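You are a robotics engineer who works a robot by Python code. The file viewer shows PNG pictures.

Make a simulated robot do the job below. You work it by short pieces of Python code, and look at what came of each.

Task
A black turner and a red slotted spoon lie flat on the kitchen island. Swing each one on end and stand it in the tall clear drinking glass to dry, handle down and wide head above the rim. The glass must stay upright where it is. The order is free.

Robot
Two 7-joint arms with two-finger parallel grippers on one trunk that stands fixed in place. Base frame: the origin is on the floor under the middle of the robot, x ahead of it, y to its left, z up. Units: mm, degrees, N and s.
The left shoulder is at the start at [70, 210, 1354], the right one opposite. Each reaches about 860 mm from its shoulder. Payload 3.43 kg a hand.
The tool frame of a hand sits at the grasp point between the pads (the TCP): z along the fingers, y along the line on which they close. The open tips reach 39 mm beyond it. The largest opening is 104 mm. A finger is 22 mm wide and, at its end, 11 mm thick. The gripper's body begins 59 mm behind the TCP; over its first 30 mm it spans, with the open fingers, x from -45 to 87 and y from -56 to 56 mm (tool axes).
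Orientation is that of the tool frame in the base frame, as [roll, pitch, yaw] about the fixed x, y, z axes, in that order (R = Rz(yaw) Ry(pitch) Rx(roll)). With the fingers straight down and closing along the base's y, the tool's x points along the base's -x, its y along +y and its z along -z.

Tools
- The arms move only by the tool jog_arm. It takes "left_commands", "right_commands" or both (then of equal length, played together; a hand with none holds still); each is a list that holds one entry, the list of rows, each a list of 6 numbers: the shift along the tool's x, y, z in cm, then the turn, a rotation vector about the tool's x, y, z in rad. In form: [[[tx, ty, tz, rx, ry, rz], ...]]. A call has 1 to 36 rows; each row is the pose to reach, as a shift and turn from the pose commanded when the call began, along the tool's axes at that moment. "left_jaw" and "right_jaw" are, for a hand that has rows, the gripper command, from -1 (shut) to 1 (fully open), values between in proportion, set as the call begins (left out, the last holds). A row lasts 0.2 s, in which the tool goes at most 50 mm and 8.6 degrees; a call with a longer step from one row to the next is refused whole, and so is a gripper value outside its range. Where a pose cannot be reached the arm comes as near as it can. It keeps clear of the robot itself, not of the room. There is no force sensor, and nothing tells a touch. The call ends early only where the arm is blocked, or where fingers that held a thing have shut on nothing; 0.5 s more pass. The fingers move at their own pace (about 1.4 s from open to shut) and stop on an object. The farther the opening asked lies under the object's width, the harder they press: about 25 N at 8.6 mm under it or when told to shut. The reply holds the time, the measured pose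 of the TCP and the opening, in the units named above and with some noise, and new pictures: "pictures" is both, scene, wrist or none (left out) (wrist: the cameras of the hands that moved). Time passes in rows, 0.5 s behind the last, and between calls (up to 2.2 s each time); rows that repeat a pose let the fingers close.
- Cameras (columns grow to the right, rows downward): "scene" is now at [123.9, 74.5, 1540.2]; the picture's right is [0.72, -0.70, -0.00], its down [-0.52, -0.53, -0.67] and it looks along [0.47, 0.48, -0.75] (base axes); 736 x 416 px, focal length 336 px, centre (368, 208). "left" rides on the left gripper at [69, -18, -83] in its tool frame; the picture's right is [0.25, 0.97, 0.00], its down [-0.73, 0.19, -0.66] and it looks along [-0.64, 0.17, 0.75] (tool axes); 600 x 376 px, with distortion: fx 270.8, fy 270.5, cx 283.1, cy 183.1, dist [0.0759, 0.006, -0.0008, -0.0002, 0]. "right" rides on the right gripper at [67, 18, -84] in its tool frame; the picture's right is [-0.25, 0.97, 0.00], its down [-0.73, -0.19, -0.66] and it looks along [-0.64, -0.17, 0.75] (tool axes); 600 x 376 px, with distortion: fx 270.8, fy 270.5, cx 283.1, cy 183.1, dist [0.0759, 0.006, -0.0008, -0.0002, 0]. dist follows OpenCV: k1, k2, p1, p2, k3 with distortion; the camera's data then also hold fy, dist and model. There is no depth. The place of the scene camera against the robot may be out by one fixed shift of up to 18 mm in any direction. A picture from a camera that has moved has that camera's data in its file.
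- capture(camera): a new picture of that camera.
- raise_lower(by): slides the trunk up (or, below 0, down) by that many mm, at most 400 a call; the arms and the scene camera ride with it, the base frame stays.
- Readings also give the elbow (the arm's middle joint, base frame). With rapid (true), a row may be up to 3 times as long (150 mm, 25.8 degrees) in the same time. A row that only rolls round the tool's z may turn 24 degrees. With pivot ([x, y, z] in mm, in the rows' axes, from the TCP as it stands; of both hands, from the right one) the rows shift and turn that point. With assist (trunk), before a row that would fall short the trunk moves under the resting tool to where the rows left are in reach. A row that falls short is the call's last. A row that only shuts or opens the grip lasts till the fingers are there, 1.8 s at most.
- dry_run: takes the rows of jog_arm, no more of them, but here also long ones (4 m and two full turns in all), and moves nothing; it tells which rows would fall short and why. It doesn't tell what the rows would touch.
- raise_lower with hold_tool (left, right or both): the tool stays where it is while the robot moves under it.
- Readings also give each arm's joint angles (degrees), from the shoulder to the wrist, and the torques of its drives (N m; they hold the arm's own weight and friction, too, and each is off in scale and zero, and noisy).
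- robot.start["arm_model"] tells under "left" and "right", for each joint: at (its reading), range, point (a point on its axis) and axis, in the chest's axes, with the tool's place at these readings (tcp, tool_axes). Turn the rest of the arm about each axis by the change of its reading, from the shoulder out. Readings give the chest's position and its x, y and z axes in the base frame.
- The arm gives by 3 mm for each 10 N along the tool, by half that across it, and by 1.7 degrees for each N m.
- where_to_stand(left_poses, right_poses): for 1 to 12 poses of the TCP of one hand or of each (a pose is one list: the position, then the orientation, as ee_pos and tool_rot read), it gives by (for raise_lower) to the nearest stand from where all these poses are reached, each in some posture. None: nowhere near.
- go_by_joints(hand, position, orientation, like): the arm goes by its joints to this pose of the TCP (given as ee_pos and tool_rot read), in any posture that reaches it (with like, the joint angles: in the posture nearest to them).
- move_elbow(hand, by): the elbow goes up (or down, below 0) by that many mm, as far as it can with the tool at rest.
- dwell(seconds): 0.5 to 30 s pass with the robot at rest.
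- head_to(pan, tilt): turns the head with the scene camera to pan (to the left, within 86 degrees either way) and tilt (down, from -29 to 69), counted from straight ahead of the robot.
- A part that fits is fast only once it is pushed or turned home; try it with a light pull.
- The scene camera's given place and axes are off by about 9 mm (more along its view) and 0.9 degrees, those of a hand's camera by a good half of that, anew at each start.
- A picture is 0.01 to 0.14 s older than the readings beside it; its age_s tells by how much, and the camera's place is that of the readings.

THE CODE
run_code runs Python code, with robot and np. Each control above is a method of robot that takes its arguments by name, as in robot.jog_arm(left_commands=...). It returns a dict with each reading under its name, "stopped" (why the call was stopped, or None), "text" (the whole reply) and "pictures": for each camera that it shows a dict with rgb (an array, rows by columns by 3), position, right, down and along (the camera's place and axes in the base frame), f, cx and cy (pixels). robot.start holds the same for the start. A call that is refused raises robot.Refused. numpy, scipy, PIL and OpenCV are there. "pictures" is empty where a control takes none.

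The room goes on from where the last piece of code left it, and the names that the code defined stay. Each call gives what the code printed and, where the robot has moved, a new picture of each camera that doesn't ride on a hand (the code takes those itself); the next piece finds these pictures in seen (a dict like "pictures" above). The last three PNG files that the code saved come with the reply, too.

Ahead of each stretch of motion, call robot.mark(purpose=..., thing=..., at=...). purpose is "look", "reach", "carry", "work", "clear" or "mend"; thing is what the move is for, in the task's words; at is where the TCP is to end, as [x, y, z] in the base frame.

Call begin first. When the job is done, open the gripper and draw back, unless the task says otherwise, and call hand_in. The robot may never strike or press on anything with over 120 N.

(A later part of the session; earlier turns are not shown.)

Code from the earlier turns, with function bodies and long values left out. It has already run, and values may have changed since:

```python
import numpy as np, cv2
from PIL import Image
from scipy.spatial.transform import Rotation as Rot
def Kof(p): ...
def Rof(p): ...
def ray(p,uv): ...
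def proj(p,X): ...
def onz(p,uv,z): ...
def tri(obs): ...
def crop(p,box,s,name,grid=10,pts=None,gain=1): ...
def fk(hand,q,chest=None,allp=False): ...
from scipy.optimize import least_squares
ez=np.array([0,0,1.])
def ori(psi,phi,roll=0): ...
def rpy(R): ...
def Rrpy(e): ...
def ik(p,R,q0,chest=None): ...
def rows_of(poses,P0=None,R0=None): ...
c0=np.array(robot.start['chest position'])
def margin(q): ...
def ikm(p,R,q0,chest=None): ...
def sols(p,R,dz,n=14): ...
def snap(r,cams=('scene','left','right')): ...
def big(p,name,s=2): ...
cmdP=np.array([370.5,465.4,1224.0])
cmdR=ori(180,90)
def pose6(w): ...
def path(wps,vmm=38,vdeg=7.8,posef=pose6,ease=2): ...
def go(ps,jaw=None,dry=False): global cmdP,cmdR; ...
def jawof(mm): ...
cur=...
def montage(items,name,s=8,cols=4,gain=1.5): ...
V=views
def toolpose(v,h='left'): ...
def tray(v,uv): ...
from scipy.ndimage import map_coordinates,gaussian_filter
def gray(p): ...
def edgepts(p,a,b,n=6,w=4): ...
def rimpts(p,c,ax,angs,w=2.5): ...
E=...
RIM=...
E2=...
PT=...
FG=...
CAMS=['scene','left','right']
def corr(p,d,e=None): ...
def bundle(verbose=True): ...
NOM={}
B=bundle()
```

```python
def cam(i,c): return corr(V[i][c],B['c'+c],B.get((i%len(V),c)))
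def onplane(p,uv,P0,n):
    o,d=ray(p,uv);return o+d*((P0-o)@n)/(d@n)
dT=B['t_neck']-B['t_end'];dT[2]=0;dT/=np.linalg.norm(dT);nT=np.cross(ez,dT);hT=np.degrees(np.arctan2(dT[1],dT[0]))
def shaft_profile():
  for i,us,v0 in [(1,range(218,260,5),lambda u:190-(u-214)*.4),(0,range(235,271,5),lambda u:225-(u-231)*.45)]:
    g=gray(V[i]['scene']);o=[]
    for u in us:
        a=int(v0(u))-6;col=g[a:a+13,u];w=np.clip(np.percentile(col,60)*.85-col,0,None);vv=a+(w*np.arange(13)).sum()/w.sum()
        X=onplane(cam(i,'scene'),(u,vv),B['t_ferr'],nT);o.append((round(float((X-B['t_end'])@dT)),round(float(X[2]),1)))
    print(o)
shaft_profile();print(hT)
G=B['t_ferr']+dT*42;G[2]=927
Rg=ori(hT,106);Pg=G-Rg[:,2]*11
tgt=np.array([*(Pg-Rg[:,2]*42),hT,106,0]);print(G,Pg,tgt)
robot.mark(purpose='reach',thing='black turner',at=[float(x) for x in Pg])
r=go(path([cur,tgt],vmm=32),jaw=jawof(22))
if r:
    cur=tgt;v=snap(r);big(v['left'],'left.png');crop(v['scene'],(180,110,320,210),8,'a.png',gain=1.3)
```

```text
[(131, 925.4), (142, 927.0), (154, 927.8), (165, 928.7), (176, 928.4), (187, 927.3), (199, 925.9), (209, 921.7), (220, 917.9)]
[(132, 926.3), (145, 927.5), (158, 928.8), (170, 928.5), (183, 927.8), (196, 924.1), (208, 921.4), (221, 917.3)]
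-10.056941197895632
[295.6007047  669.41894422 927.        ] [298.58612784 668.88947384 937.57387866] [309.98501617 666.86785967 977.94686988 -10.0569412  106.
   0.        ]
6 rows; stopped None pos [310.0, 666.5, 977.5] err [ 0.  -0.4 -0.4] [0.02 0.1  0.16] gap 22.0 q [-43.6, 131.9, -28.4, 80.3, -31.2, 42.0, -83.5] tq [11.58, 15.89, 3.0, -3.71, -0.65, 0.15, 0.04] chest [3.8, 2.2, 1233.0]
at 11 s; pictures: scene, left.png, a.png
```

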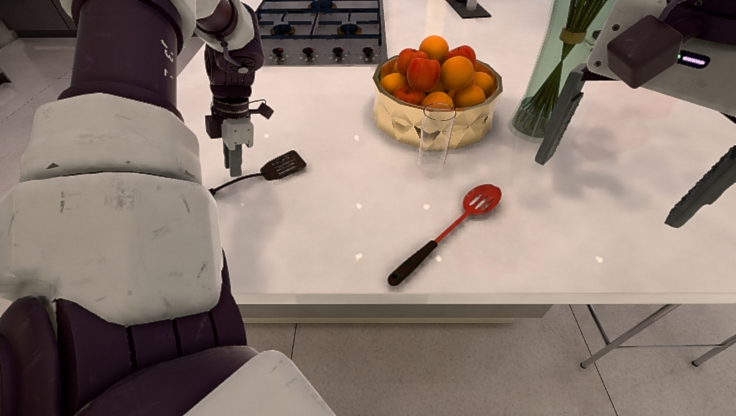

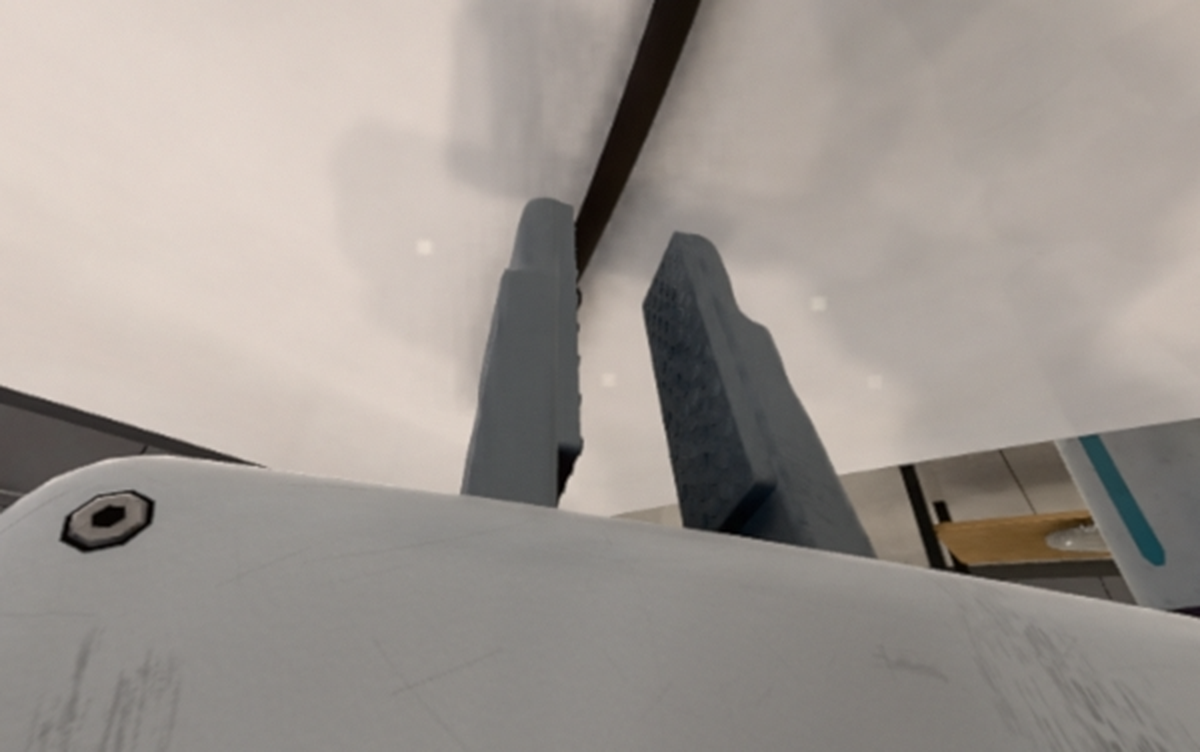

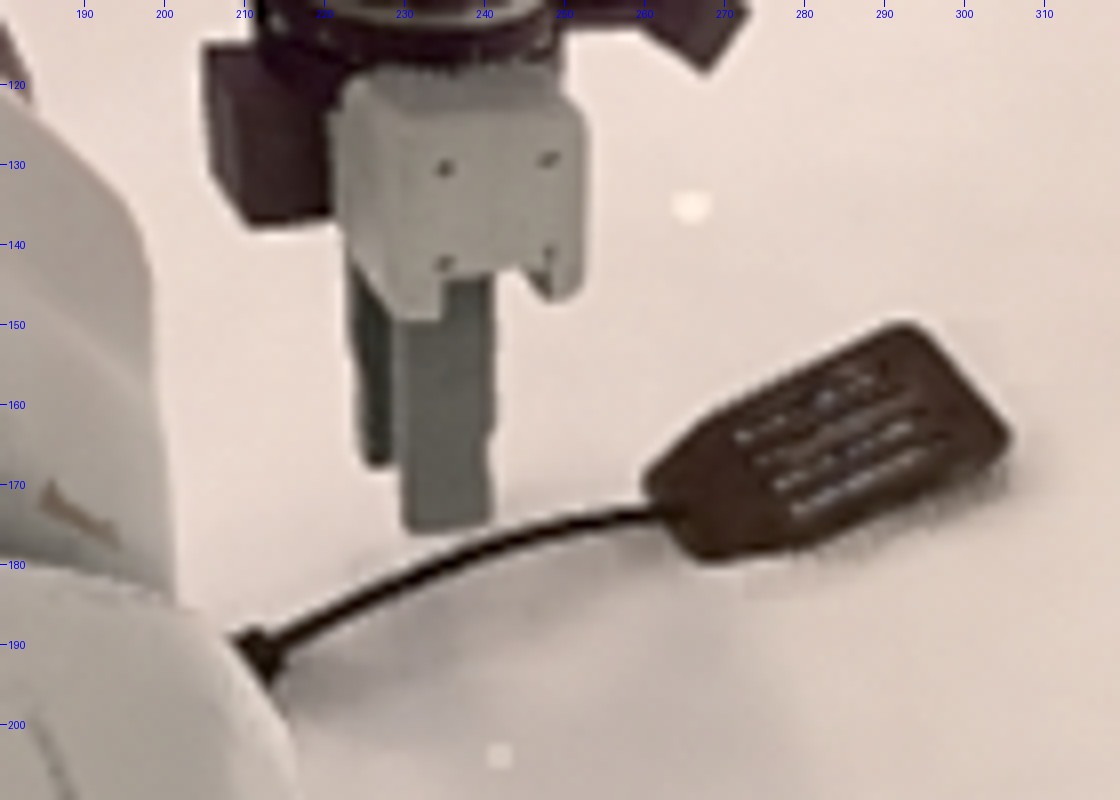

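```python
FG+=[(3,'left','left',1,-1,(286.2,102.7),.5),(3,'left','left',1,1,(337,115.3),.5),(3,'left','left',-1,1,(320.7,152),.5),
     (3,'scene','left',1,1,(240.8,175.3),1.2),(3,'scene','left',-1,1,(229.8,176),1.2),(3,'scene','left',-1,-1,(226,168.3),1.)]
B=bundle()
def shaft_lr(p,rows,ufun,red=False,w=22):
    g=p['rgb'][...,1].astype(float);out=[]
    for v_ in rows:
        a=int(ufun(v_))-w;row=g[v_,a:a+2*w];th=(np.percentile(row,65)+row.min())/2
        k=np.argmin(gaussian_filter(row,2));l=k;r_=k
        while row[l]<th:l-=1
        while row[r_]<th:r_+=1
        out.append((a+l+(row[l]-th)/(row[l]-row[l+1]),a+r_-(row[r_]-th)/(row[r_]-row[r_-1]),v_))
    return out
for i,rows,uf in [(3,range(5,96,15),lambda v:338-v*.39),(2,range(5,80,15),lambda v:283-v*.21)]:
    for l,r_,v_ in shaft_lr(V[i]['left'],rows,uf):
        a,b=onz(cam(i,'left'),(l,v_),928),onz(cam(i,'left'),(r_,v_),928)
        print(i,v_,round(((a+b)/2-G)@dT,1),'side',round(((a+b)/2-G)@nT,1),'w',round(abs((a-b)@nT),2))
shaft_profile()
montage([(V[3]['left'],f[5]) for f in FG[-6:-3]]+[(V[3]['left'],proj(cam(3,'left'),B['t_ferr'])[0])],'a.png')
```

```text
cscene [ 0.14 -9.74 -4.85  0.53  0.16  0.72] +- [1.9 2.1 1.4 0.2 0.2 0.2]
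cleft [-11.41   7.45  -0.61  -0.49   0.59   0.11] +- [0.5 0.7 0.8 0.2 0.2 0.1]
cright [ 3.66 -1.16 20.17  0.    0.33  0.  ] +- [0.5 0.7 0.7 0.2 0.2 0.1]
t_neck [358.76 657.86 916.43] +- [1.2 3.  3.9]
t_ferr [254.4  676.94 923.74] +- [1.  1.  1.9]
t_end [133.83 699.05 921.5 ] +- [1.6 1.3 2.2]
t_c1 [460.75 672.9  917.48] +- [2.1 3.6 4.6]
t_c2 [447.33 607.52 920.19] +- [1.8 2.7 3.9]
s_ferr [480.6  257.49 918.38] +- [1.7 1.1 2.7]
s_neck [587.59 256.23 917.68] +- [3.3 1.9 5. ]
s_slot [631.12 251.99 916.46] +- [4.  1.8 5.2]
s_tip [678.15 250.97 932.95] +- [4.8 2.  5.7]
s_hole [367.62 260.21 927.38] +- [ 7.   5.3 15.6]
tab [910.81 421.88  44.92 595.17] +- [1.7 0.9 0.2 3.5]
rim [ 664.41  409.14 1049.34   32.42] +- [1.9 1.2 1.9 0.3]
fg [ 1.99 10.52] +- [0.3 0.1]
tip104 [39.03] +- [0.7]
tip48 [29.29] +- [0.8]
tip24 [24.21] +- [0.8]
res pleft [-2.3  1.5 -0.1 -1.   1.2  0.2]
res pright [ 0.7 -0.2  2.9  0.   0.7  0. ]
3 5 47.9 side 1.1 w 8.44
3 20 42.5 side 0.9 w 8.6
3 35 36.5 side 0.8 w 8.67
3 50 29.8 side 0.7 w 8.75
3 65 22.3 side 0.6 w 8.77
3 80 13.9 side 0.7 w 8.91
3 95 4.5 side 0.7 w 8.85
2 5 45.7 side -0.9 w 8.81
2 20 35.9 side -0.9 w 9.03
2 35 25.3 side -0.7 w 8.79
2 50 13.8 side -0.5 w 8.96
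2 65 1.2 side -0.2 w 8.85
[(131, 923.5), (142, 925.1), (153, 925.8), (165, 926.8), (176, 926.5), (187, 925.4), (199, 923.9), (209, 919.7), (220, 916.0)]
[(132, 924.3), (145, 925.6), (158, 926.9), (170, 926.6), (183, 925.8), (195, 922.2), (208, 919.4), (221, 915.4)]
at 11 s; pictures: a.png
```

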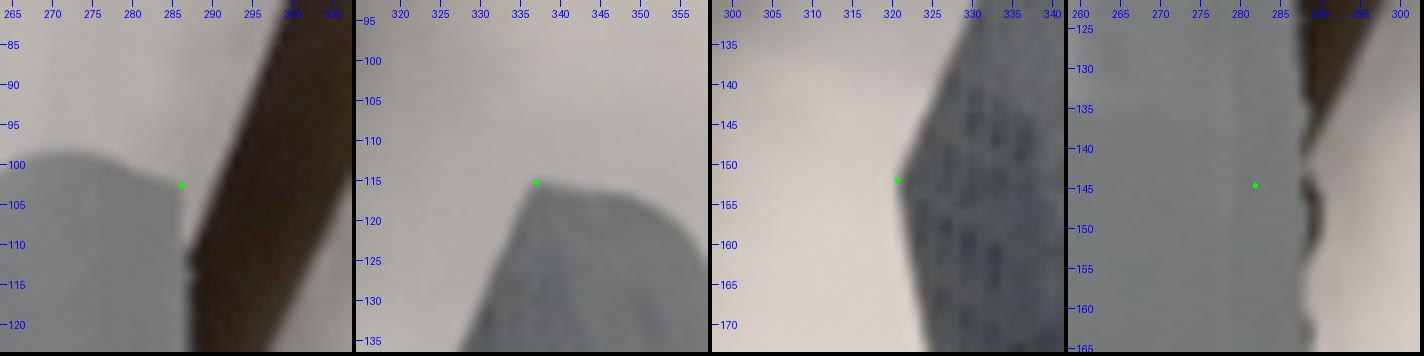

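```python
G=B['t_ferr']+dT*42+nT*0.5;G[2]=926.7
Pg=G-Rg[:,2]*16;print(Pg)
robot.mark(purpose='reach',thing='black turner',at=[float(x) for x in Pg])
tgt=np.array([*Pg,hT,106,0])
r=go(path([cur,tgt],vmm=22));cur=tgt
v=snap(r);big(v['left'],'a.png')
cur=cur.copy();cur[:3]+=Rg[:,2]*2
r=go([pose6(cur)]*3,jaw=-1)
v=snap(r);big(v['left'],'left.png');crop(v['scene'],(180,110,320,210),8,'b.png',gain=1.3)
```

```text
[300.17991864 669.32729092 942.08018714]
4 rows; stopped None pos [299.5, 668.5, 941.3] err [-0.7 -0.8 -0.8] [-0.06  0.21  0.18] gap 22.0 q [-47.4, 129.0, -26.5, 80.1, -29.6, 38.5, -82.7] tq [12.25, 14.76, 2.78, -2.85, -0.59, -0.01, 0.05] chest [3.8, 2.4, 1233.0]
3 rows; stopped None pos [297.8, 668.0, 941.0] err [-1.8 -1.4  0.8] [-0.06  0.21  0.08] gap 9.0 q [-47.8, 128.9, -26.2, 79.8, -29.5, 38.6, -82.7] tq [11.87, 14.17, 2.74, -2.91, -0.69, 0.05, 0.08] chest [3.9, 2.4, 1233.0]
at 13 s; pictures: scene, a.png, left.png, b.png
```

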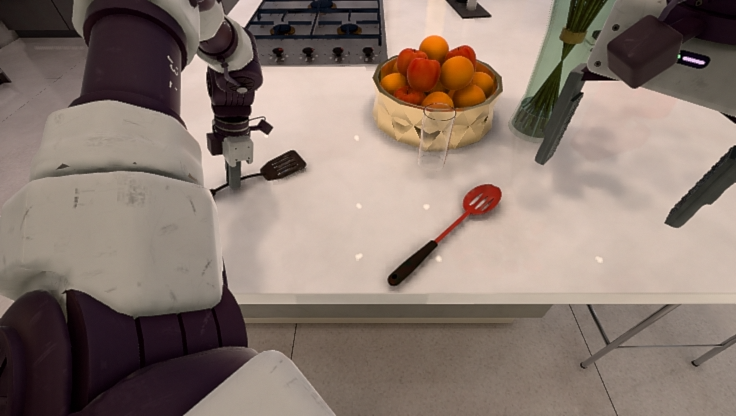

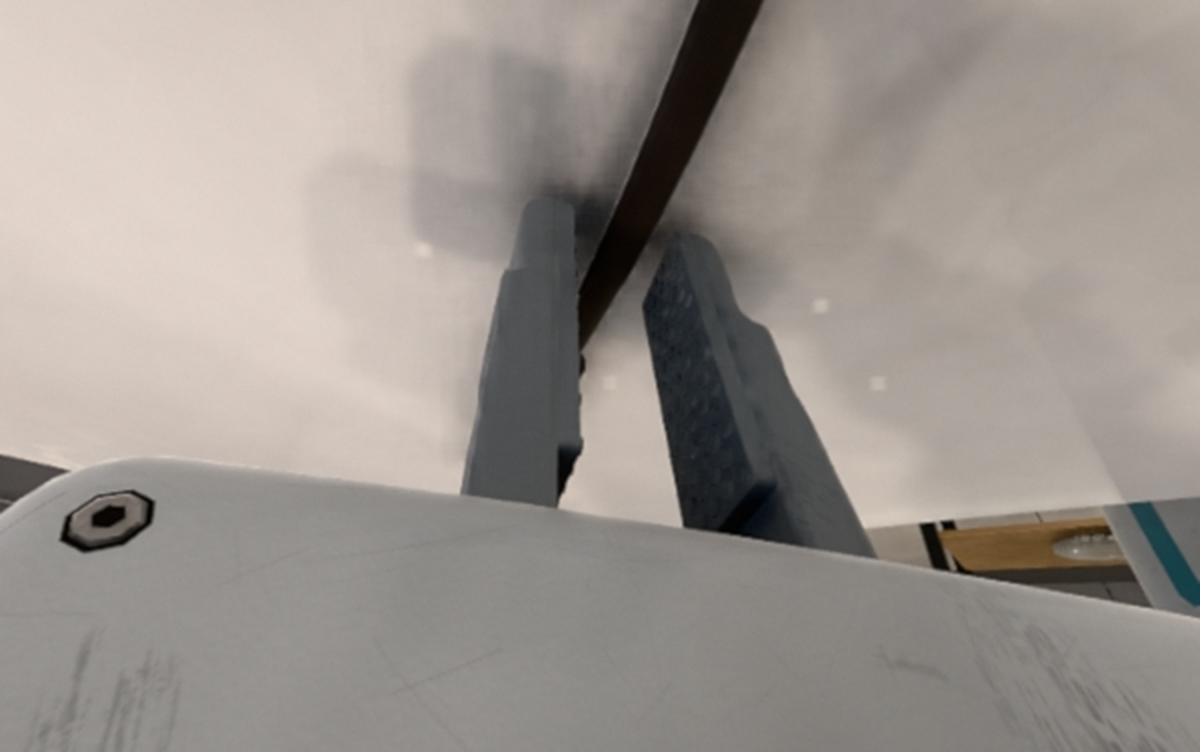

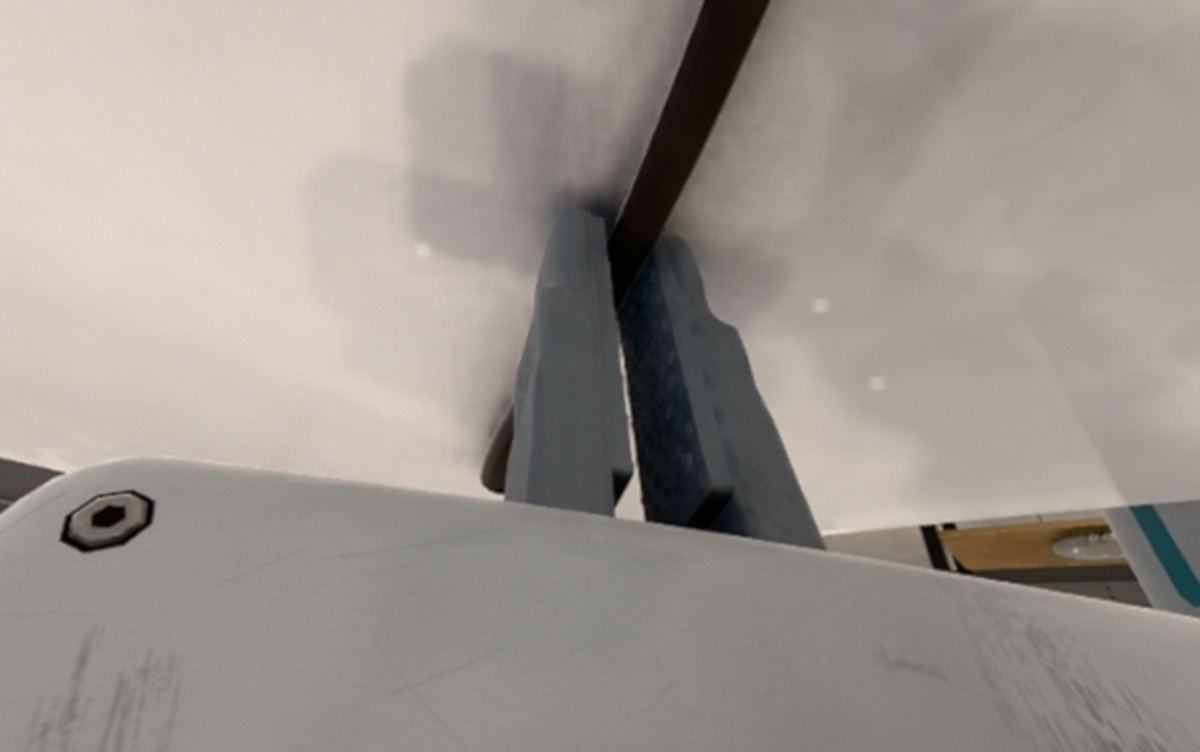

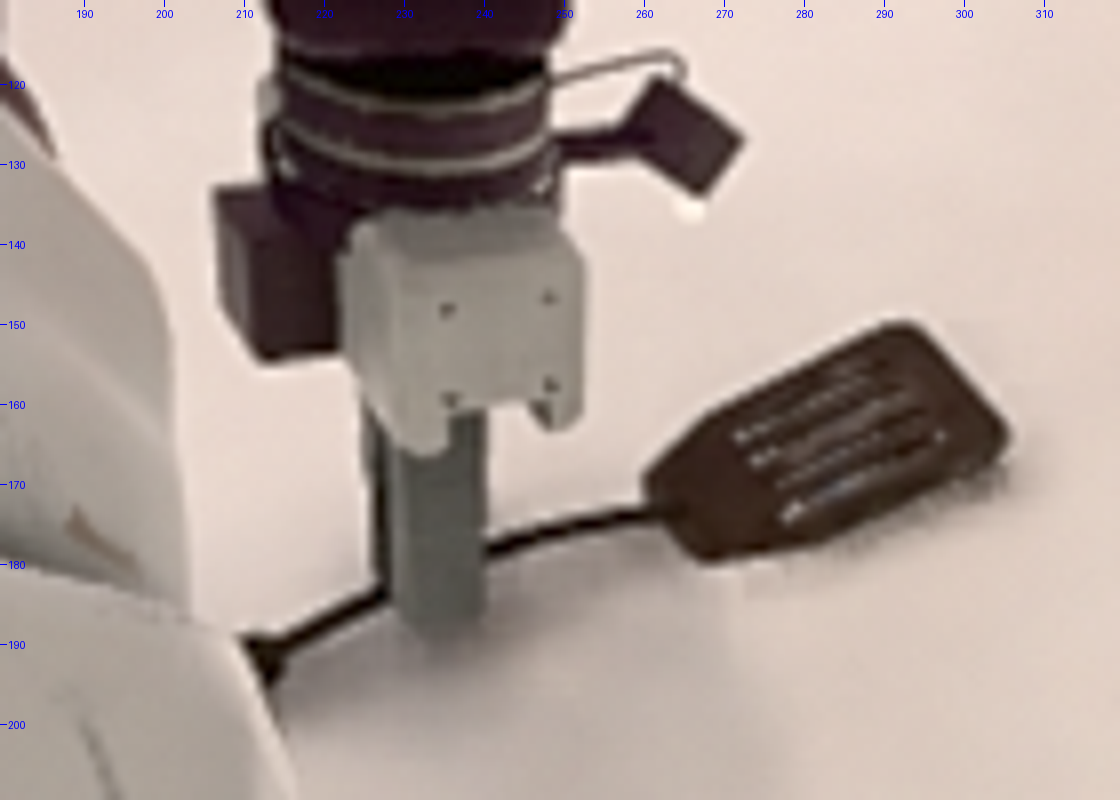

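```python
T5,R5=toolpose(V[5]);T5=(T5+cur[:3])/2
def tpt(s,z,side=0):
    X=B['t_end']+dT*s+nT*side;X[2]=z;return R5.T@(X-T5)
TE=tpt(0,920);TF=tpt(122.6,923.7);TN=tpt(229,916);TT=tpt(326,919);TRIM=tpt(138,924.7)
print(TE,TF,TN,TT, 'vertical at phi',np.degrees(np.arctan2(TE[2]-TF[2],TF[0]-TE[0])))
for X in (TE,TF,TN,TT,TRIM):X[1]=0
def poseE(w):
    R=ori(*w[3:6]);return np.array(w[:3])-R@TE,R
C=B['rim'][:3].copy()
def av(a): return np.array([np.cos(np.radians(a)),np.sin(np.radians(a)),0])
def gl(lam,a,b,z): 
    X=C+av(lam)*a+av(lam+90)*b;X[2]=z;return X
E0=cmdP+cmdR@TE
for lam in [-40,-46]:
    W=[[*E0,hT,106,0],[*(E0+[8,-3,40]),hT,102,0],[370,560,1040,-25,65,0],[*gl(lam,-45,-28,1090),lam,28,0]]
    ps=path(W,posef=poseE)
    W2=[[*gl(lam,-3,3,1070),lam,24,0],[*gl(lam,-10,4,930),lam,26,0],[*gl(lam,-19,5,924),lam,38,0]]
    print(lam,len(ps));go(ps+[poseE(w) for w in W2],dry=True)
    q=np.array(r['left_joint angles'])
    for p,R in ps[::4]+[poseE(w) for w in W2]:
        q,e=ikm(p,R,q,np.array(r['chest position']));print(p.round(),q.round(),round(e,1))
def circ(c,rad,z,n=24): return np.array([[c[0]+rad*np.cos(a),c[1]+rad*np.sin(a),z] for a in np.linspace(0,2*np.pi,n,endpoint=False)])
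def enh(p,box,s,pts=(),lo=2,hi=98):
    a=p['rgb'][box[1]:box[3],box[0]:box[2]].astype(float);l,h=np.percentile(a,lo,axis=(0,1)),np.percentile(a,hi,axis=(0,1))
    q=dict(p);q['rgb']=np.clip((p['rgb']-l)/(h-l)*255,0,255).astype(np.uint8)
    crop(q,box,s,'/tmp/t.bmp',pts=pts);return Image.open('/tmp/t.bmp').copy()
def hcat(ims,name):
    M=Image.new('RGB',(sum(i.width for i in ims),max(i.height for i in ims)));x=0
    for i in ims:M.paste(i,(x,0));x+=i.width
    M.save(name)
ims=[]
for i,c in [(0,'left'),(1,'left'),(3,'scene')]:
    P=proj(cam(i,c),circ(C,30,913,12));u,w=P.mean(0).astype(int);ims.append(enh(V[i][c],(u-25,w-25,u+25,w+25),10,P))
hcat(ims,'a.png')
```

```text
[-155.25266119   -1.35795922   66.53252627] [-38.55298056  -1.17021913  28.77541708] [65.77044866 -1.02557375  6.48525794] [158.08191685  -0.87691383 -23.45753318] vertical at phi 17.928510944449044
-40 17
20 every row is in reach
[300. 669. 952.] [-45. 125. -20.  77. -42.  37. -91.] 0.0
[ 351.  628. 1063.] [-17. 125. -18.  85. -55.  36. -96.] 0.0
[ 442.  540. 1140.] [ -9. 123.  -2.  92. -54.  35. -92.] 0.0
[ 537.  460. 1217.] [-13. 120.  13.  91. -39.  36. -86.] 0.0
[ 623.  408. 1258.] [-33. 118.  30.  81. -15.  39. -81.] 0.0
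[ 666.  412. 1239.] [-45. 122.  31.  73.   1.  41. -75.] 0.0
[ 666.  413. 1099.] [-60. 124.  20.  72.  24.  32. -72.] 0.0
[ 686.  397. 1087.] [-59. 132.  20.  68.  12.  35. -71.] 0.0
-46 17
20 every row is in reach
[300. 669. 953.] [-45. 125. -20.  77. -42.  37. -91.] 0.0
[ 353.  627. 1064.] [-17. 125. -17.  85. -55.  36. -96.] 0.0
[ 444.  539. 1142.] [ -9. 123.  -2.  92. -54.  35. -91.] 0.0
[ 540.  456. 1220.] [-14. 120.  14.  89. -38.  38. -88.] 0.0
[ 623.  412. 1258.] [-37. 119.  33.  75. -14.  48. -85.] 0.0
[ 666.  412. 1239.] [-50. 123.  34.  66.   5.  50. -75.] 0.0
[ 666.  413. 1099.] [-65. 125.  22.  64.  31.  41. -69.] 0.1
[ 685.  395. 1087.] [-63. 132.  21.  63.  16.  43. -72.] 0.0
at 13 s; pictures: scene, a.png
```

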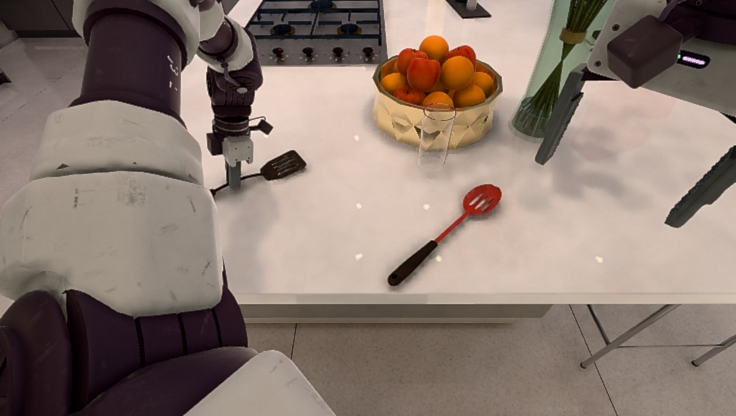

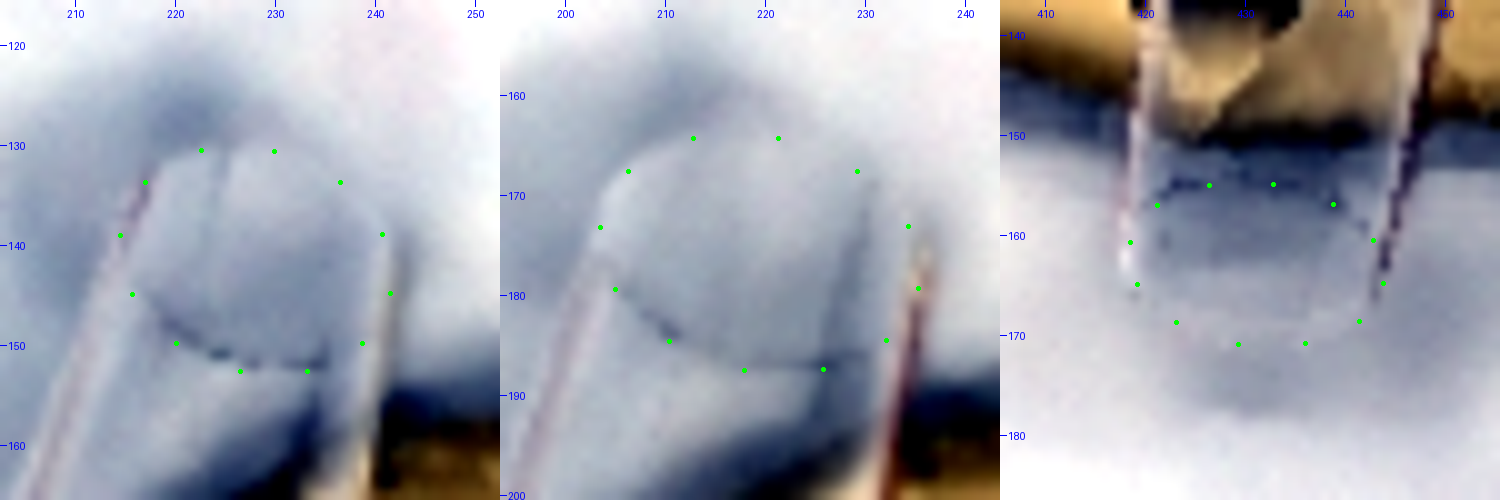

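```python
lam=-44
W=[[*E0,hT,106,0],[*(E0+[8,-3,40]),hT,103,0],[370,560,1040,-25,65,0],[*gl(lam,-45,-28,1090),lam,28,0]]
ps=path(W,posef=poseE,vmm=34,vdeg=6.5,ease=3)
robot.mark(purpose='carry',thing='black turner',at=[685,396,1085])
r=go(ps);curE=np.array(W[-1])
v=snap(r);big(v['left'],'left.png');crop(v['scene'],(330,0,530,190),5,'b.png',gain=1.2,pts=proj(cam(-1,'scene'),[cmdP+cmdR@X for X in (TE,TF,TN)]))
```

```text
20 rows; stopped None pos [622.8, 410.6, 1259.0] err [0.  0.2 0.7] [-0.07  0.07 -0.18] gap 0.0 q [-29.5, 123.2, 15.4, 79.7, 3.1, 44.7, -72.7] tq [13.91, 16.37, 11.09, -3.02, 1.75, -0.31, 0.07] chest [4.2, 3.4, 1233.6]
at 18 s; pictures: scene, left.png, b.png
```

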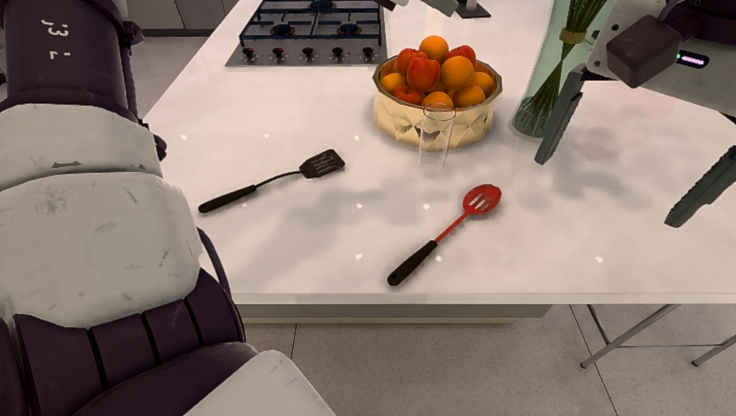

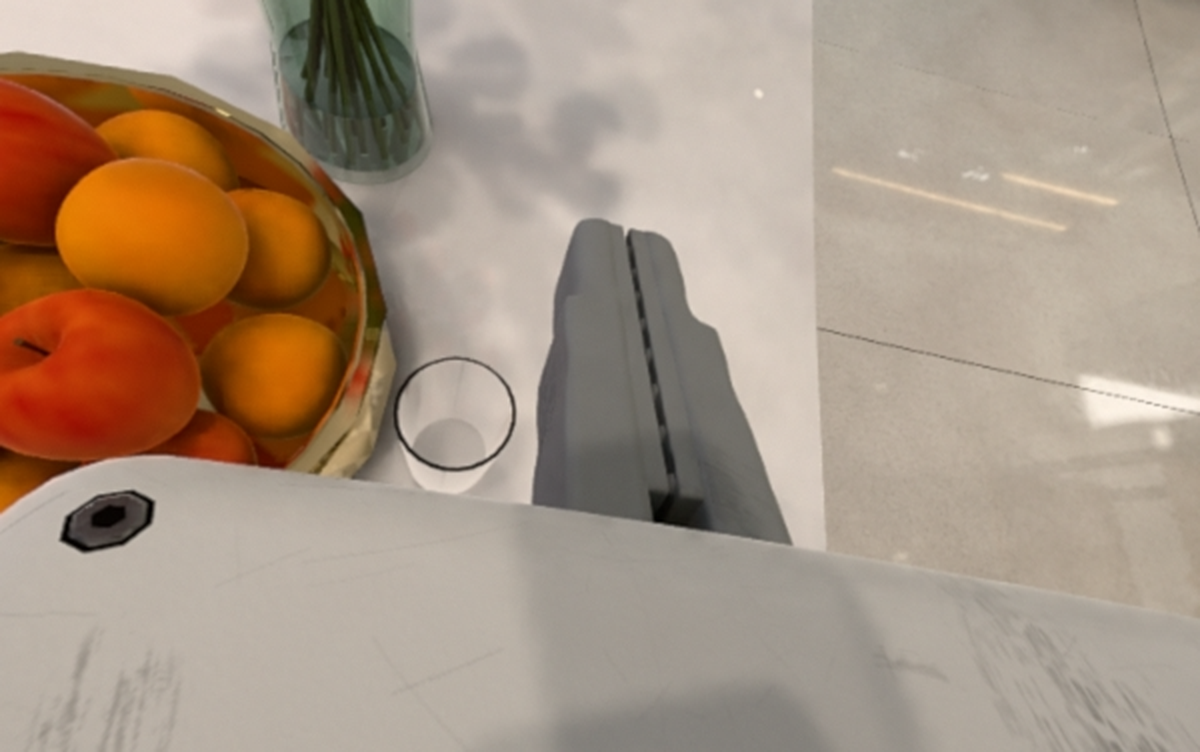

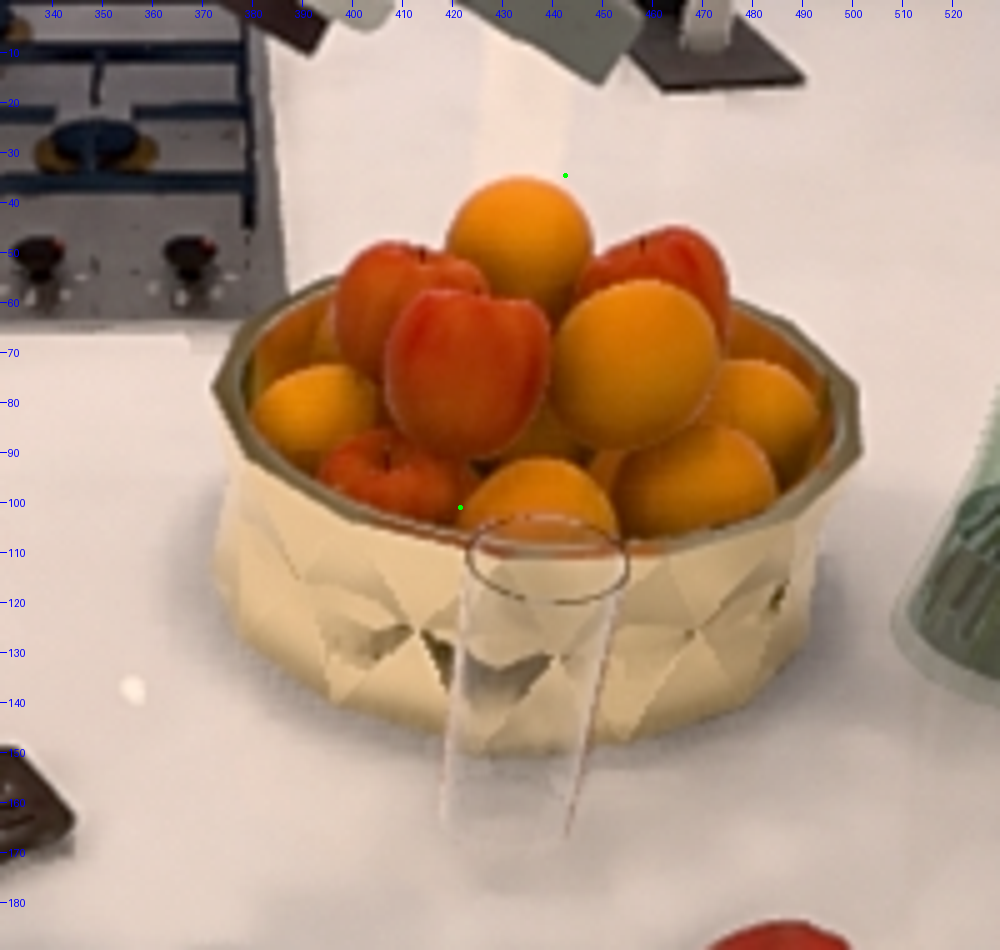

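```python
print(r['text']);print(V[5]['read']['text'][:200])
LT=corr(NOM['left'],B['cleft'])
for i,rows,uf in [(4,range(5,126,15),lambda v:366-v*.45),(5,range(5,100,15),lambda v:369-v*.45)]:
    for l,r_,v_ in shaft_lr(V[i]['left'],[x for x in rows if x<90],uf,w=40):
        a,b=onz(cam(i,'left'),(l,v_),926.5),onz(cam(i,'left'),(r_,v_),926.5)
        print(i,v_,round(((a+b)/2-G)@dT,1),'side',round(((a+b)/2-G)@nT,1),'w',round(abs((a-b)@nT),2),'on y=0',onplane(LT,((l+r_)/2,v_),np.zeros(3),np.array([0,1.,0])).round(1))
crop(V[5]['left'],(260,70,370,180),9,'a.png',gain=2.2,pts=proj(LT,[[10.5,sy*5.5,z] for sy in(-1,1) for z in (21.8,16.8,11.8)]))
crop(V[4]['left'],(250,70,370,190),8,'b.png',gain=2.2)
crop(V[6]['scene'],(190,135,360,225),8,'c.png',gain=1.6)
```

```text
time: 18.0
left_ee_pos: [622.8, 410.6, 1259.0]
left_tool_rot: [179.8, -62.0, -44.0]
left_finger_gap: 0.0
left_joint angles: [-29.5, 123.2, 15.4, 79.7, 3.1, 44.7, -72.7]
left_joint torques: [13.91, 16.37, 11.09, -3.02, 1.75, -0.31, 0.07]
left_elbow: [196.1, 501.5, 1394.5]
right_ee_pos: [439.6, 82.7, 1250.6]
right_tool_rot: [-179.8, -0.1, -180.0]
right_finger_gap: 103.8
right_joint angles: [149.3, -9.4, -120.5, 83.5, -52.5, 62.2, -171.8]
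right_joint torques: [12.84, 8.11, 3.04, -6.76, 0.17, 0.16, 0.04]
right_elbow: [261.2, -123.0, 1520.3]
left joints allow a turn about the tool's z of: [140.0, -280.0]
trunk travel left (down, up): [-729.0, 211.0]
chest position: [4.2, 3.4, 1233.6]
chest axes: [[1.0, 0.0, -0.0034], [0.0, 1.0, -0.0026], [0.0034, 0.0026, 1.0]]
head pan, tilt: [45.6, 48.1]
time: 12.8
left_ee_pos: [297.8, 668.0, 941.0]
left_tool_rot: [179.9, 16.2, -10.0]
left_finger_gap: 9.0
left_joint angles: [-47.8, 128.9, -26.2, 79.8, -29.5, 38.6, -82.7]
left_joint torques: [11.87, 14
4 5 53.3 side 0.5 w 8.46 on y=0 [52.2  0.   8.6]
4 20 49.5 side 0.3 w 8.5 on y=0 [48.3  0.   8.9]
4 35 45.2 side 0.0 w 8.57 on y=0 [44.1  0.   9.4]
4 50 40.5 side -0.2 w 8.7 on y=0 [39.4  0.  10. ]
4 65 35.2 side -0.4 w 8.82 on y=0 [34.3  0.  10.7]
4 80 29.3 side -0.6 w 8.94 on y=0 [28.5  0.  11.9]
5 5 53.8 side -0.3 w 8.25 on y=0 [52.7  0.   5.5]
5 20 50.0 side -0.6 w 8.41 on y=0 [48.9  0.   5.7]
5 35 45.9 side -0.9 w 8.44 on y=0 [44.9  0.   5.8]
5 50 41.4 side -1.2 w 8.62 on y=0 [40.5  0.   6.1]
5 65 36.3 side -1.5 w 8.74 on y=0 [35.7  0.   6.6]
5 80 30.6 side -1.7 w 8.83 on y=0 [30.3  0.   7.4]
at 18 s; pictures: a.png, b.png, c.png
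```

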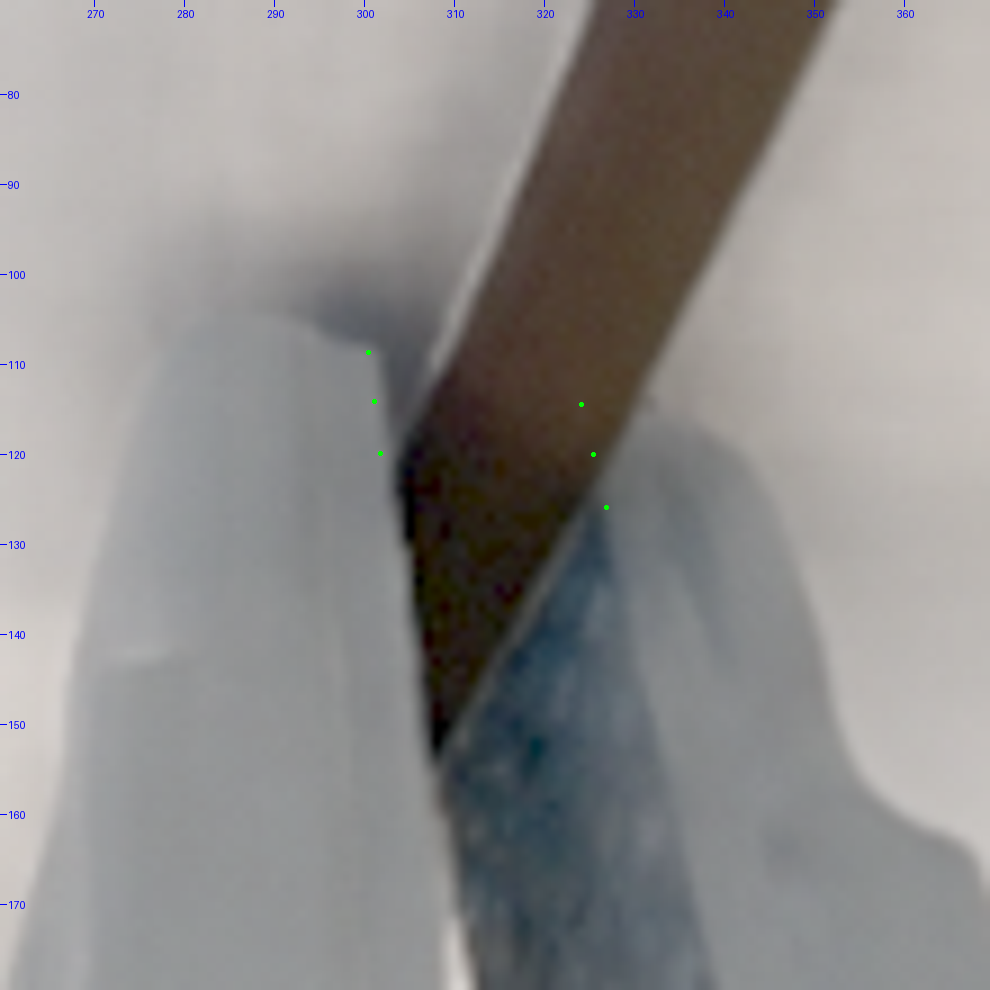

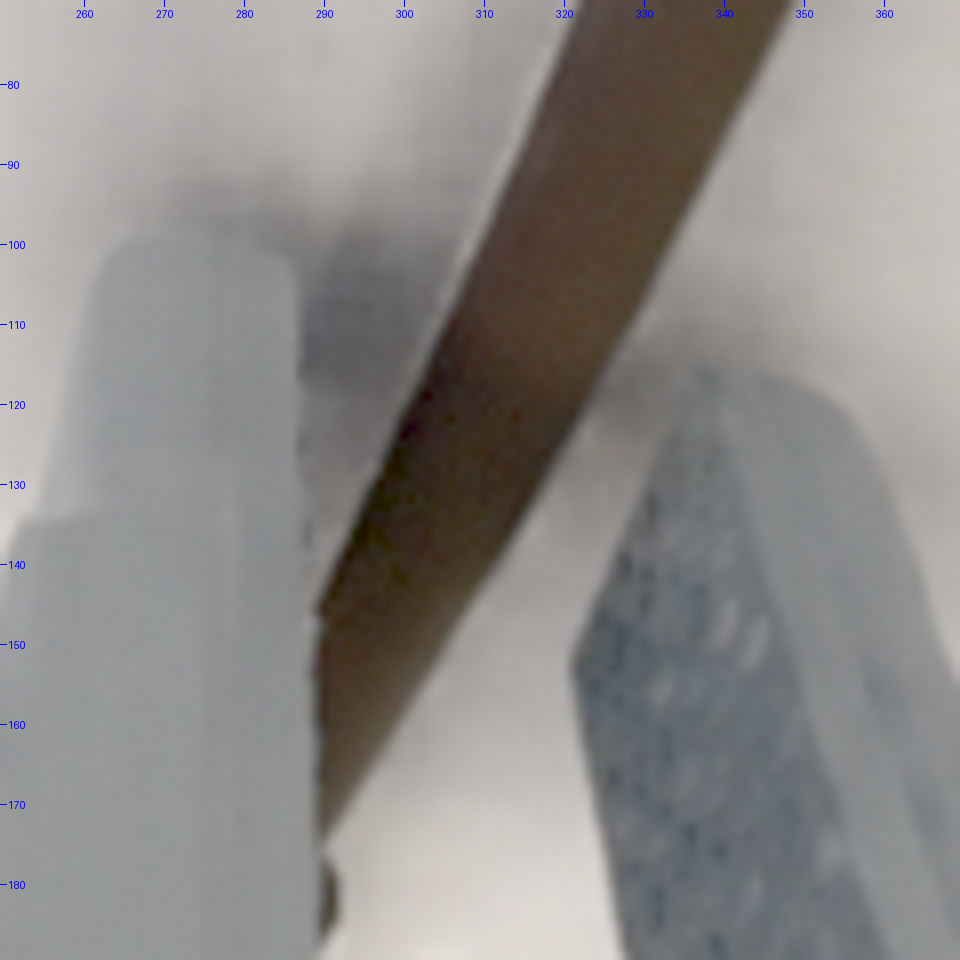

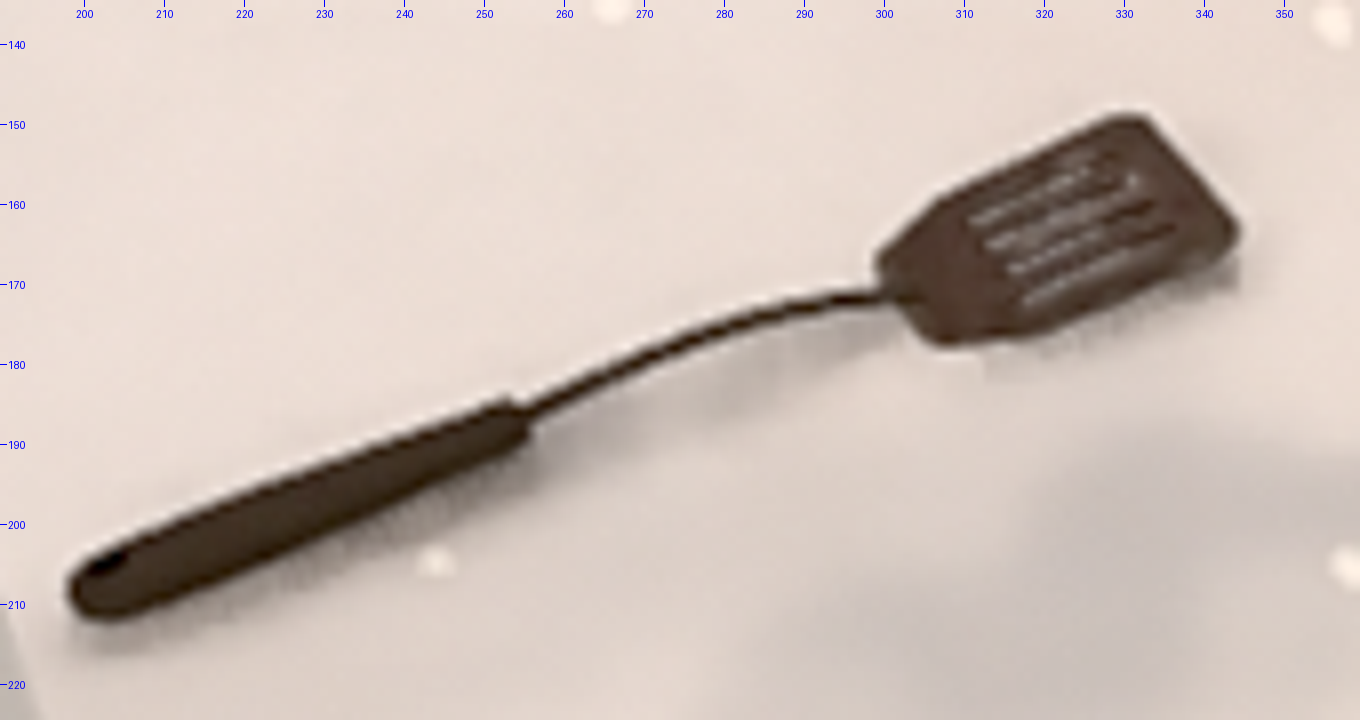

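```python
RIM.append((6,'left',rimpts(V[6]['left'],(227.3,206.3),[[29.5,0],[0,28]],np.arange(0,360,30),w=3)))
RIM.append((6,'scene',np.delete(rimpts(V[6]['scene'],(439,111.5),[[16,0],[1,8.3]],np.arange(0,181,25),w=1.8),4,0)))
E2.append(('near',6,'left',edgepts(V[6]['left'],(406,10),(412.5,268))))
B=bundle();C=B['rim'][:3].copy()
p6=cam(6,'scene')
N={k:onz(p6,uv,B[k][2]) for k,uv in dict(t_end=(198.3,209.7),t_ferr=(255.3,186.3),t_neck=(300,171.5),t_c1=(332,149),t_c2=(344.3,163.5)).items()}
for k in N:print(k,N[k].round(1),(N[k]-B[k]).round(1))
dN=(N['t_c1']+N['t_c2'])/2-N['t_end'];dN[2]=0;dN/=np.linalg.norm(dN);hN=np.degrees(np.arctan2(dN[1],dN[0]));print(hN)
for p,R in ps[:7]:print((p-ps[0][0]).round(),rpy(R).round(1))
g=N['t_ferr']-4.5*dN
plan=[((480,520,1130),-25,60),((*g[:2],1030),hN,88),((*g[:2],980),hN,90),((*g[:2],937),hN,90),((470,520,1110),-25,50),((620,420,1200),-44,10),((655,417,1180),-44,10),((660,413,1062),-44,17),((600,470,1100),-44,20),
      ((476,257,1020),0,90),((476,257,937),0,90),((560,320,1130),20,45),((640,395,1190),35,5),((640,395,1062),35,5),((640,395,1190),45,5),((640,395,1062),45,5)]
for dz,qs,n in [(-120,r['left_joint angles'],9),(-220,r['left_joint angles'],9),(-120,[122,71,-107,91,-41,7,-82],99),(-20,[122,71,-107,91,-41,7,-82],99)]:
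    print(dz);q=np.array(qs,float)
    for pl in plan[:n]:
        for k in range(2):q,e=ikm(np.array(pl[0]),ori(*pl[1:]),q,c0+dz*ez)
        print('  ',np.round(pl[0]),round(pl[1]),pl[2],q.round(),round(e,1),round(margin(q)),fk('left',q,c0+dz*ez,allp=True)[2][3].round())
hcat([enh(V[6]['left'],(185,165,275,255),10,np.r_[proj(cam(6,'left'),circ(C,30,912,12)),proj(cam(6,'left'),circ(C,32.4,C[2],12))],lo=8)],'a.png')
```

```text
cscene [ 0.98 -6.86 -4.77  0.5   0.19  0.79] +- [2.2 2.6 1.6 0.2 0.2 0.1]
cleft [-11.16   4.67   1.69  -0.7    0.46   0.17] +- [0.4 1.2 1.1 0.2 0.1 0.1]
cright [ 4.28 -3.98 22.59 -0.28  0.08 -0.03] +- [0.5 1.2 1.1 0.2 0.2 0.1]
t_neck [360.38 659.14 910.54] +- [1.2 2.6 4. ]
t_ferr [254.35 677.11 919.81] +- [1.  0.9 2.2]
t_end [133.55 699.52 917.71] +- [1.7 1.2 2.4]
t_c1 [463.14 674.33 911.42] +- [2.  3.2 4.5]
t_c2 [449.33 608.33 914.5 ] +- [1.7 2.2 3.9]
s_ferr [481.91 256.1  913.01] +- [1.3 1.1 2.7]
s_neck [591.51 255.51 909.84] +- [3.2 1.9 5.3]
s_slot [635.58 251.23 908.48] +- [3.9 1.8 5.5]
s_tip [683.45 250.3  924.65] +- [4.7 2.  5.8]
s_hole [366.02 257.32 927.22] +- [ 7.   5.4 15.9]
tab [906.3  421.14  44.97 596.31] +- [2.1 0.9 0.2 3.1]
rim [ 666.99  407.81 1045.03   32.72] +- [1.1 0.7 2.  0.2]
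fg [ 2.   10.58] +- [0.3 0.1]
tip104 [42.35] +- [1.4]
tip48 [32.81] +- [1.5]
tip24 [27.78] +- [1.5]
res pleft [-2.2  0.9  0.2 -1.4  0.9  0.3]
res pright [ 0.9 -0.8  3.2 -0.6  0.2 -0.1]
res (6, 'left') [-0.6  2.  -0.3  1.1  0.6 -0.1]
res (1, 'scene', 'right', 1, 1) [-2.2 -1.3]
res fgp [ 0.8 -0.6  4.8]
t_end [204.4 649.2 917.7] [ 70.8 -50.3   0. ]
t_ferr [323.7 622.8 919.8] [ 69.3 -54.3   0. ]
t_neck [426.9 601.3 910.5] [ 66.5 -57.8   0. ]
t_c1 [533.  610.6 911.4] [ 69.9 -63.7   0. ]
t_c2 [514.8 545.4 914.5] [ 65.5 -62.9   0. ]
-12.567785414727066
[0. 0. 0.] [180.   15.6 -10.1]
[ 2. -1. 16.] [180.   14.8 -10.1]
[ 6. -3. 41.] [180.   13.  -10.1]
[ 19. -12.  70.] [180.    9.2 -10.6]
[ 37. -27.  93.] [180.    5.2 -11.8]
[ 55. -44. 114.] [180.    1.1 -13.3]
[ 75. -63. 133.] [180.  -3. -15.]
-120
   [ 480  520 1130] -25 60 [ -8. 123. -10.  96. -31.  33. -85.] 0.0 24 [ 125.  511. 1416.]
   [ 319.  624. 1030.] -13 88 [ -8. 122. -29.  94. -47.  30. -93.] 0.0 25 [ 121.  518. 1406.]
   [319. 624. 980.] -13 90 [-16. 118. -25.  93. -46.  25. -92.] 0.0 29 [ 139.  529. 1376.]
   [319. 624. 937.] -13 90 [-23. 114. -22.  91. -43.  21. -92.] 0.0 33 [ 148.  539. 1347.]
   [ 470  520 1110] -25 50 [  8. 112. -20. 100. -31.  26. -90.] 0.0 35 [  81.  543. 1362.]
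   [ 620  420 1200] -44 10 [  60.   70.  -36.   77.  -46.   33. -116.] 0.0 38 [ 201.  538. 1186.]
   [ 655  417 1180] -44 10 [  66.   64.  -42.   67.  -48.   34. -122.] 0.0 36 [ 236.  521. 1184.]
   [ 660  413 1062] -44 17 [  59.   61.  -47.   63.  -44.   34. -129.] 0.0 40 [ 242.  511. 1152.]
   [ 600  470 1100] -44 20 [  60.   72.  -47.   68.  -50.   39. -128.] 0.0 34 [ 193.  541. 1186.]
-220
   [ 480  520 1130] -25 60 [ -6. 125.   5.  86. -53.  42. -92.] 0.0 22 [ 121.  500. 1334.]
   [ 319.  624. 1030.] -13 88 [  -3.  129.  -23.   89.  -62.   39. -100.] 0.0 18 [ 106.  496. 1344.]
   [319. 624. 980.] -13 90 [ -6. 124. -23.  91. -60.  33. -98.] 0.0 23 [ 116.  511. 1319.]
   [319. 624. 937.] -13 90 [ -8. 120. -23.  92. -58.  28. -96.] 0.0 26 [ 119.  525. 1294.]
   [ 470  520 1110] -25 50 [  9. 116.  -5.  94. -47.  35. -90.] 0.0 31 [  76.  531. 1288.]
   [ 620  420 1200] -44 10 [-38. 112.  33.  79.   6.  43. -75.] 0.0 28 [ 180.  534. 1233.]
   [ 655  417 1180] -44 10 [-47. 120.  26.  69.  28.  42. -62.] 0.0 19 [ 224.  513. 1242.]
   [ 660  413 1062] -44 17 [-57. 123.  17.  69.  39.  36. -63.] 0.0 9 [ 256.  502. 1219.]
   [ 600  470 1100] -44 20 [-39. 118.   2.  72.  37.  46. -63.] 0.0 27 [ 199.  522. 1248.]
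-120
   [ 480  520 1130] -25 60 [ 145.   79. -127.   89.  -78.   17. -103.] 0.0 6 [ 137.  554. 1298.]
   [ 319.  624. 1030.] -13 88 [ 138.   78. -146.   71.  -83.   14. -114.] 60.1 1 [ 147.  555. 1282.]
   [319. 624. 980.] -13 90 [ 136.   82. -146.   77.  -83.    9. -111.] 28.8 1 [ 133.  560. 1264.]
   [319. 624. 937.] -13 90 [ 139.   88. -146.   82.  -83.    2. -109.] 2.6 1 [ 106.  565. 1237.]
   [ 470  520 1110] -25 50 [ 142.   90. -122.   95.  -72.   14. -105.] 0.0 12 [  96.  566. 1243.]
   [ 620  420 1200] -44 10 [ 106.   76. -109.   81.   -7.   40.  -93.] 0.0 38 [ 180.  549. 1256.]
   [ 655  417 1180] -44 10 [ 100.   70. -108.   73.   -1.   41.  -91.] 0.0 39 [ 216.  535. 1250.]
   [ 660  413 1062] -44 17 [  88.   66. -111.   69.    5.   40.  -95.] 0.0 36 [ 240.  523. 1217.]
   [ 600  470 1100] -44 20 [ 101.   77. -114.   74.  -10.   46. -102.] 0.0 33 [ 179.  549. 1242.]
   [ 476  257 1020] 0 90 [ 122.   39. -128.  111.  -66.   17.  -23.] 0.0 18 [ 327.  416. 1370.]
   [476 257 937] 0 90 [ 108.   40. -126.  108.  -63.    6.  -24.] 0.0 21 [ 349.  419. 1308.]
   [ 560  320 1130] 20 45 [ 134.   44. -130.  122.  -69.  -23.    2.] 0.0 15 [ 280.  439. 1407.]
   [ 640  395 1190] 35 5 [ 125.   28. -145.  108.  -83.  -61.   33.] 0.1 1 [ 346.  364. 1398.]
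   [ 640  395 1062] 35 5 [ 107.   26. -146.   99.  -83.  -71.   43.] 7.4 1 [ 389.  352. 1303.]
   [ 640  395 1190] 45 5 [ 125.   23. -146.  101.  -83.  -50.   35.] 18.6 1 [ 355.  336. 1406.]
   [ 640  395 1062] 45 5 [ 107.   22. -146.   93.  -83.  -59.   43.] 25.1 1 [ 397.  329. 1307.]
-20
   [ 480  520 1130] -25 60 [ 126.   84. -123.   93.  -64.   12. -104.] 0.0 20 [ 128.  561. 1356.]
   [ 319.  624. 1030.] -13 88 [ 110.   91. -116.   83.  -82.    1. -110.] 0.0 2 [  94.  566. 1328.]
   [319. 624. 980.] -13 90 [ 103.   87. -123.   81.  -71.    4. -108.] 0.0 13 [ 114.  564. 1327.]
   [319. 624. 937.] -13 90 [  92.   84. -122.   79.  -60.    6. -107.] 0.0 24 [ 130.  561. 1319.]
   [ 470  520 1110] -25 50 [ 106.   93. -108.   97.  -51.   12. -107.] 0.0 33 [  83.  567. 1328.]
   [ 620  420 1200] -44 10 [ 80.  75. -95.  79.   2.  39. -98.] 0.0 52 [ 188.  546. 1309.]
   [ 655  417 1180] -44 10 [ 77.  68. -94.  69.   5.  42. -98.] 0.0 53 [ 226.  528. 1295.]
   [ 660  413 1062] -44 17 [  67.   60.  -96.   57.    8.   44. -101.] 0.0 51 [ 256.  502. 1250.]
   [ 600  470 1100] -44 20 [  74.   72.  -99.   67.    1.   47. -104.] 0.0 48 [ 198.  540. 1290.]
   [ 476  257 1020] 0 90 [ 106.   40. -125.  107.  -63.    4.  -25.] 0.0 21 [ 352.  418. 1394.]
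   [476 257 937] 0 90 [  92.   39. -122.  100.  -59.   -3.  -30.] 0.0 25 [ 363.  413. 1328.]
   [ 560  320 1130] 20 45 [ 116.   46. -127.  121.  -67.  -39.    1.] 0.0 17 [ 316.  447. 1434.]
   [ 640  395 1190] 35 5 [  89.   51. -101.  106.  -59.  -89.  -20.] 0.0 25 [ 317.  467. 1324.]
   [ 640  395 1062] 35 5 [  88.   35. -130.   91.  -58.  -87.    9.] 0.0 17 [ 372.  397. 1303.]
   [ 640  395 1190] 45 5 [ 74.  50. -82. 103. -38. -99. -49.] 0.0 16 [ 311.  464. 1269.]
   [ 640  395 1062] 45 5 [  77.   42. -111.   90.  -30.  -95.  -30.] 0.0 20 [ 344.  425. 1259.]
at 18 s; pictures: a.png
```

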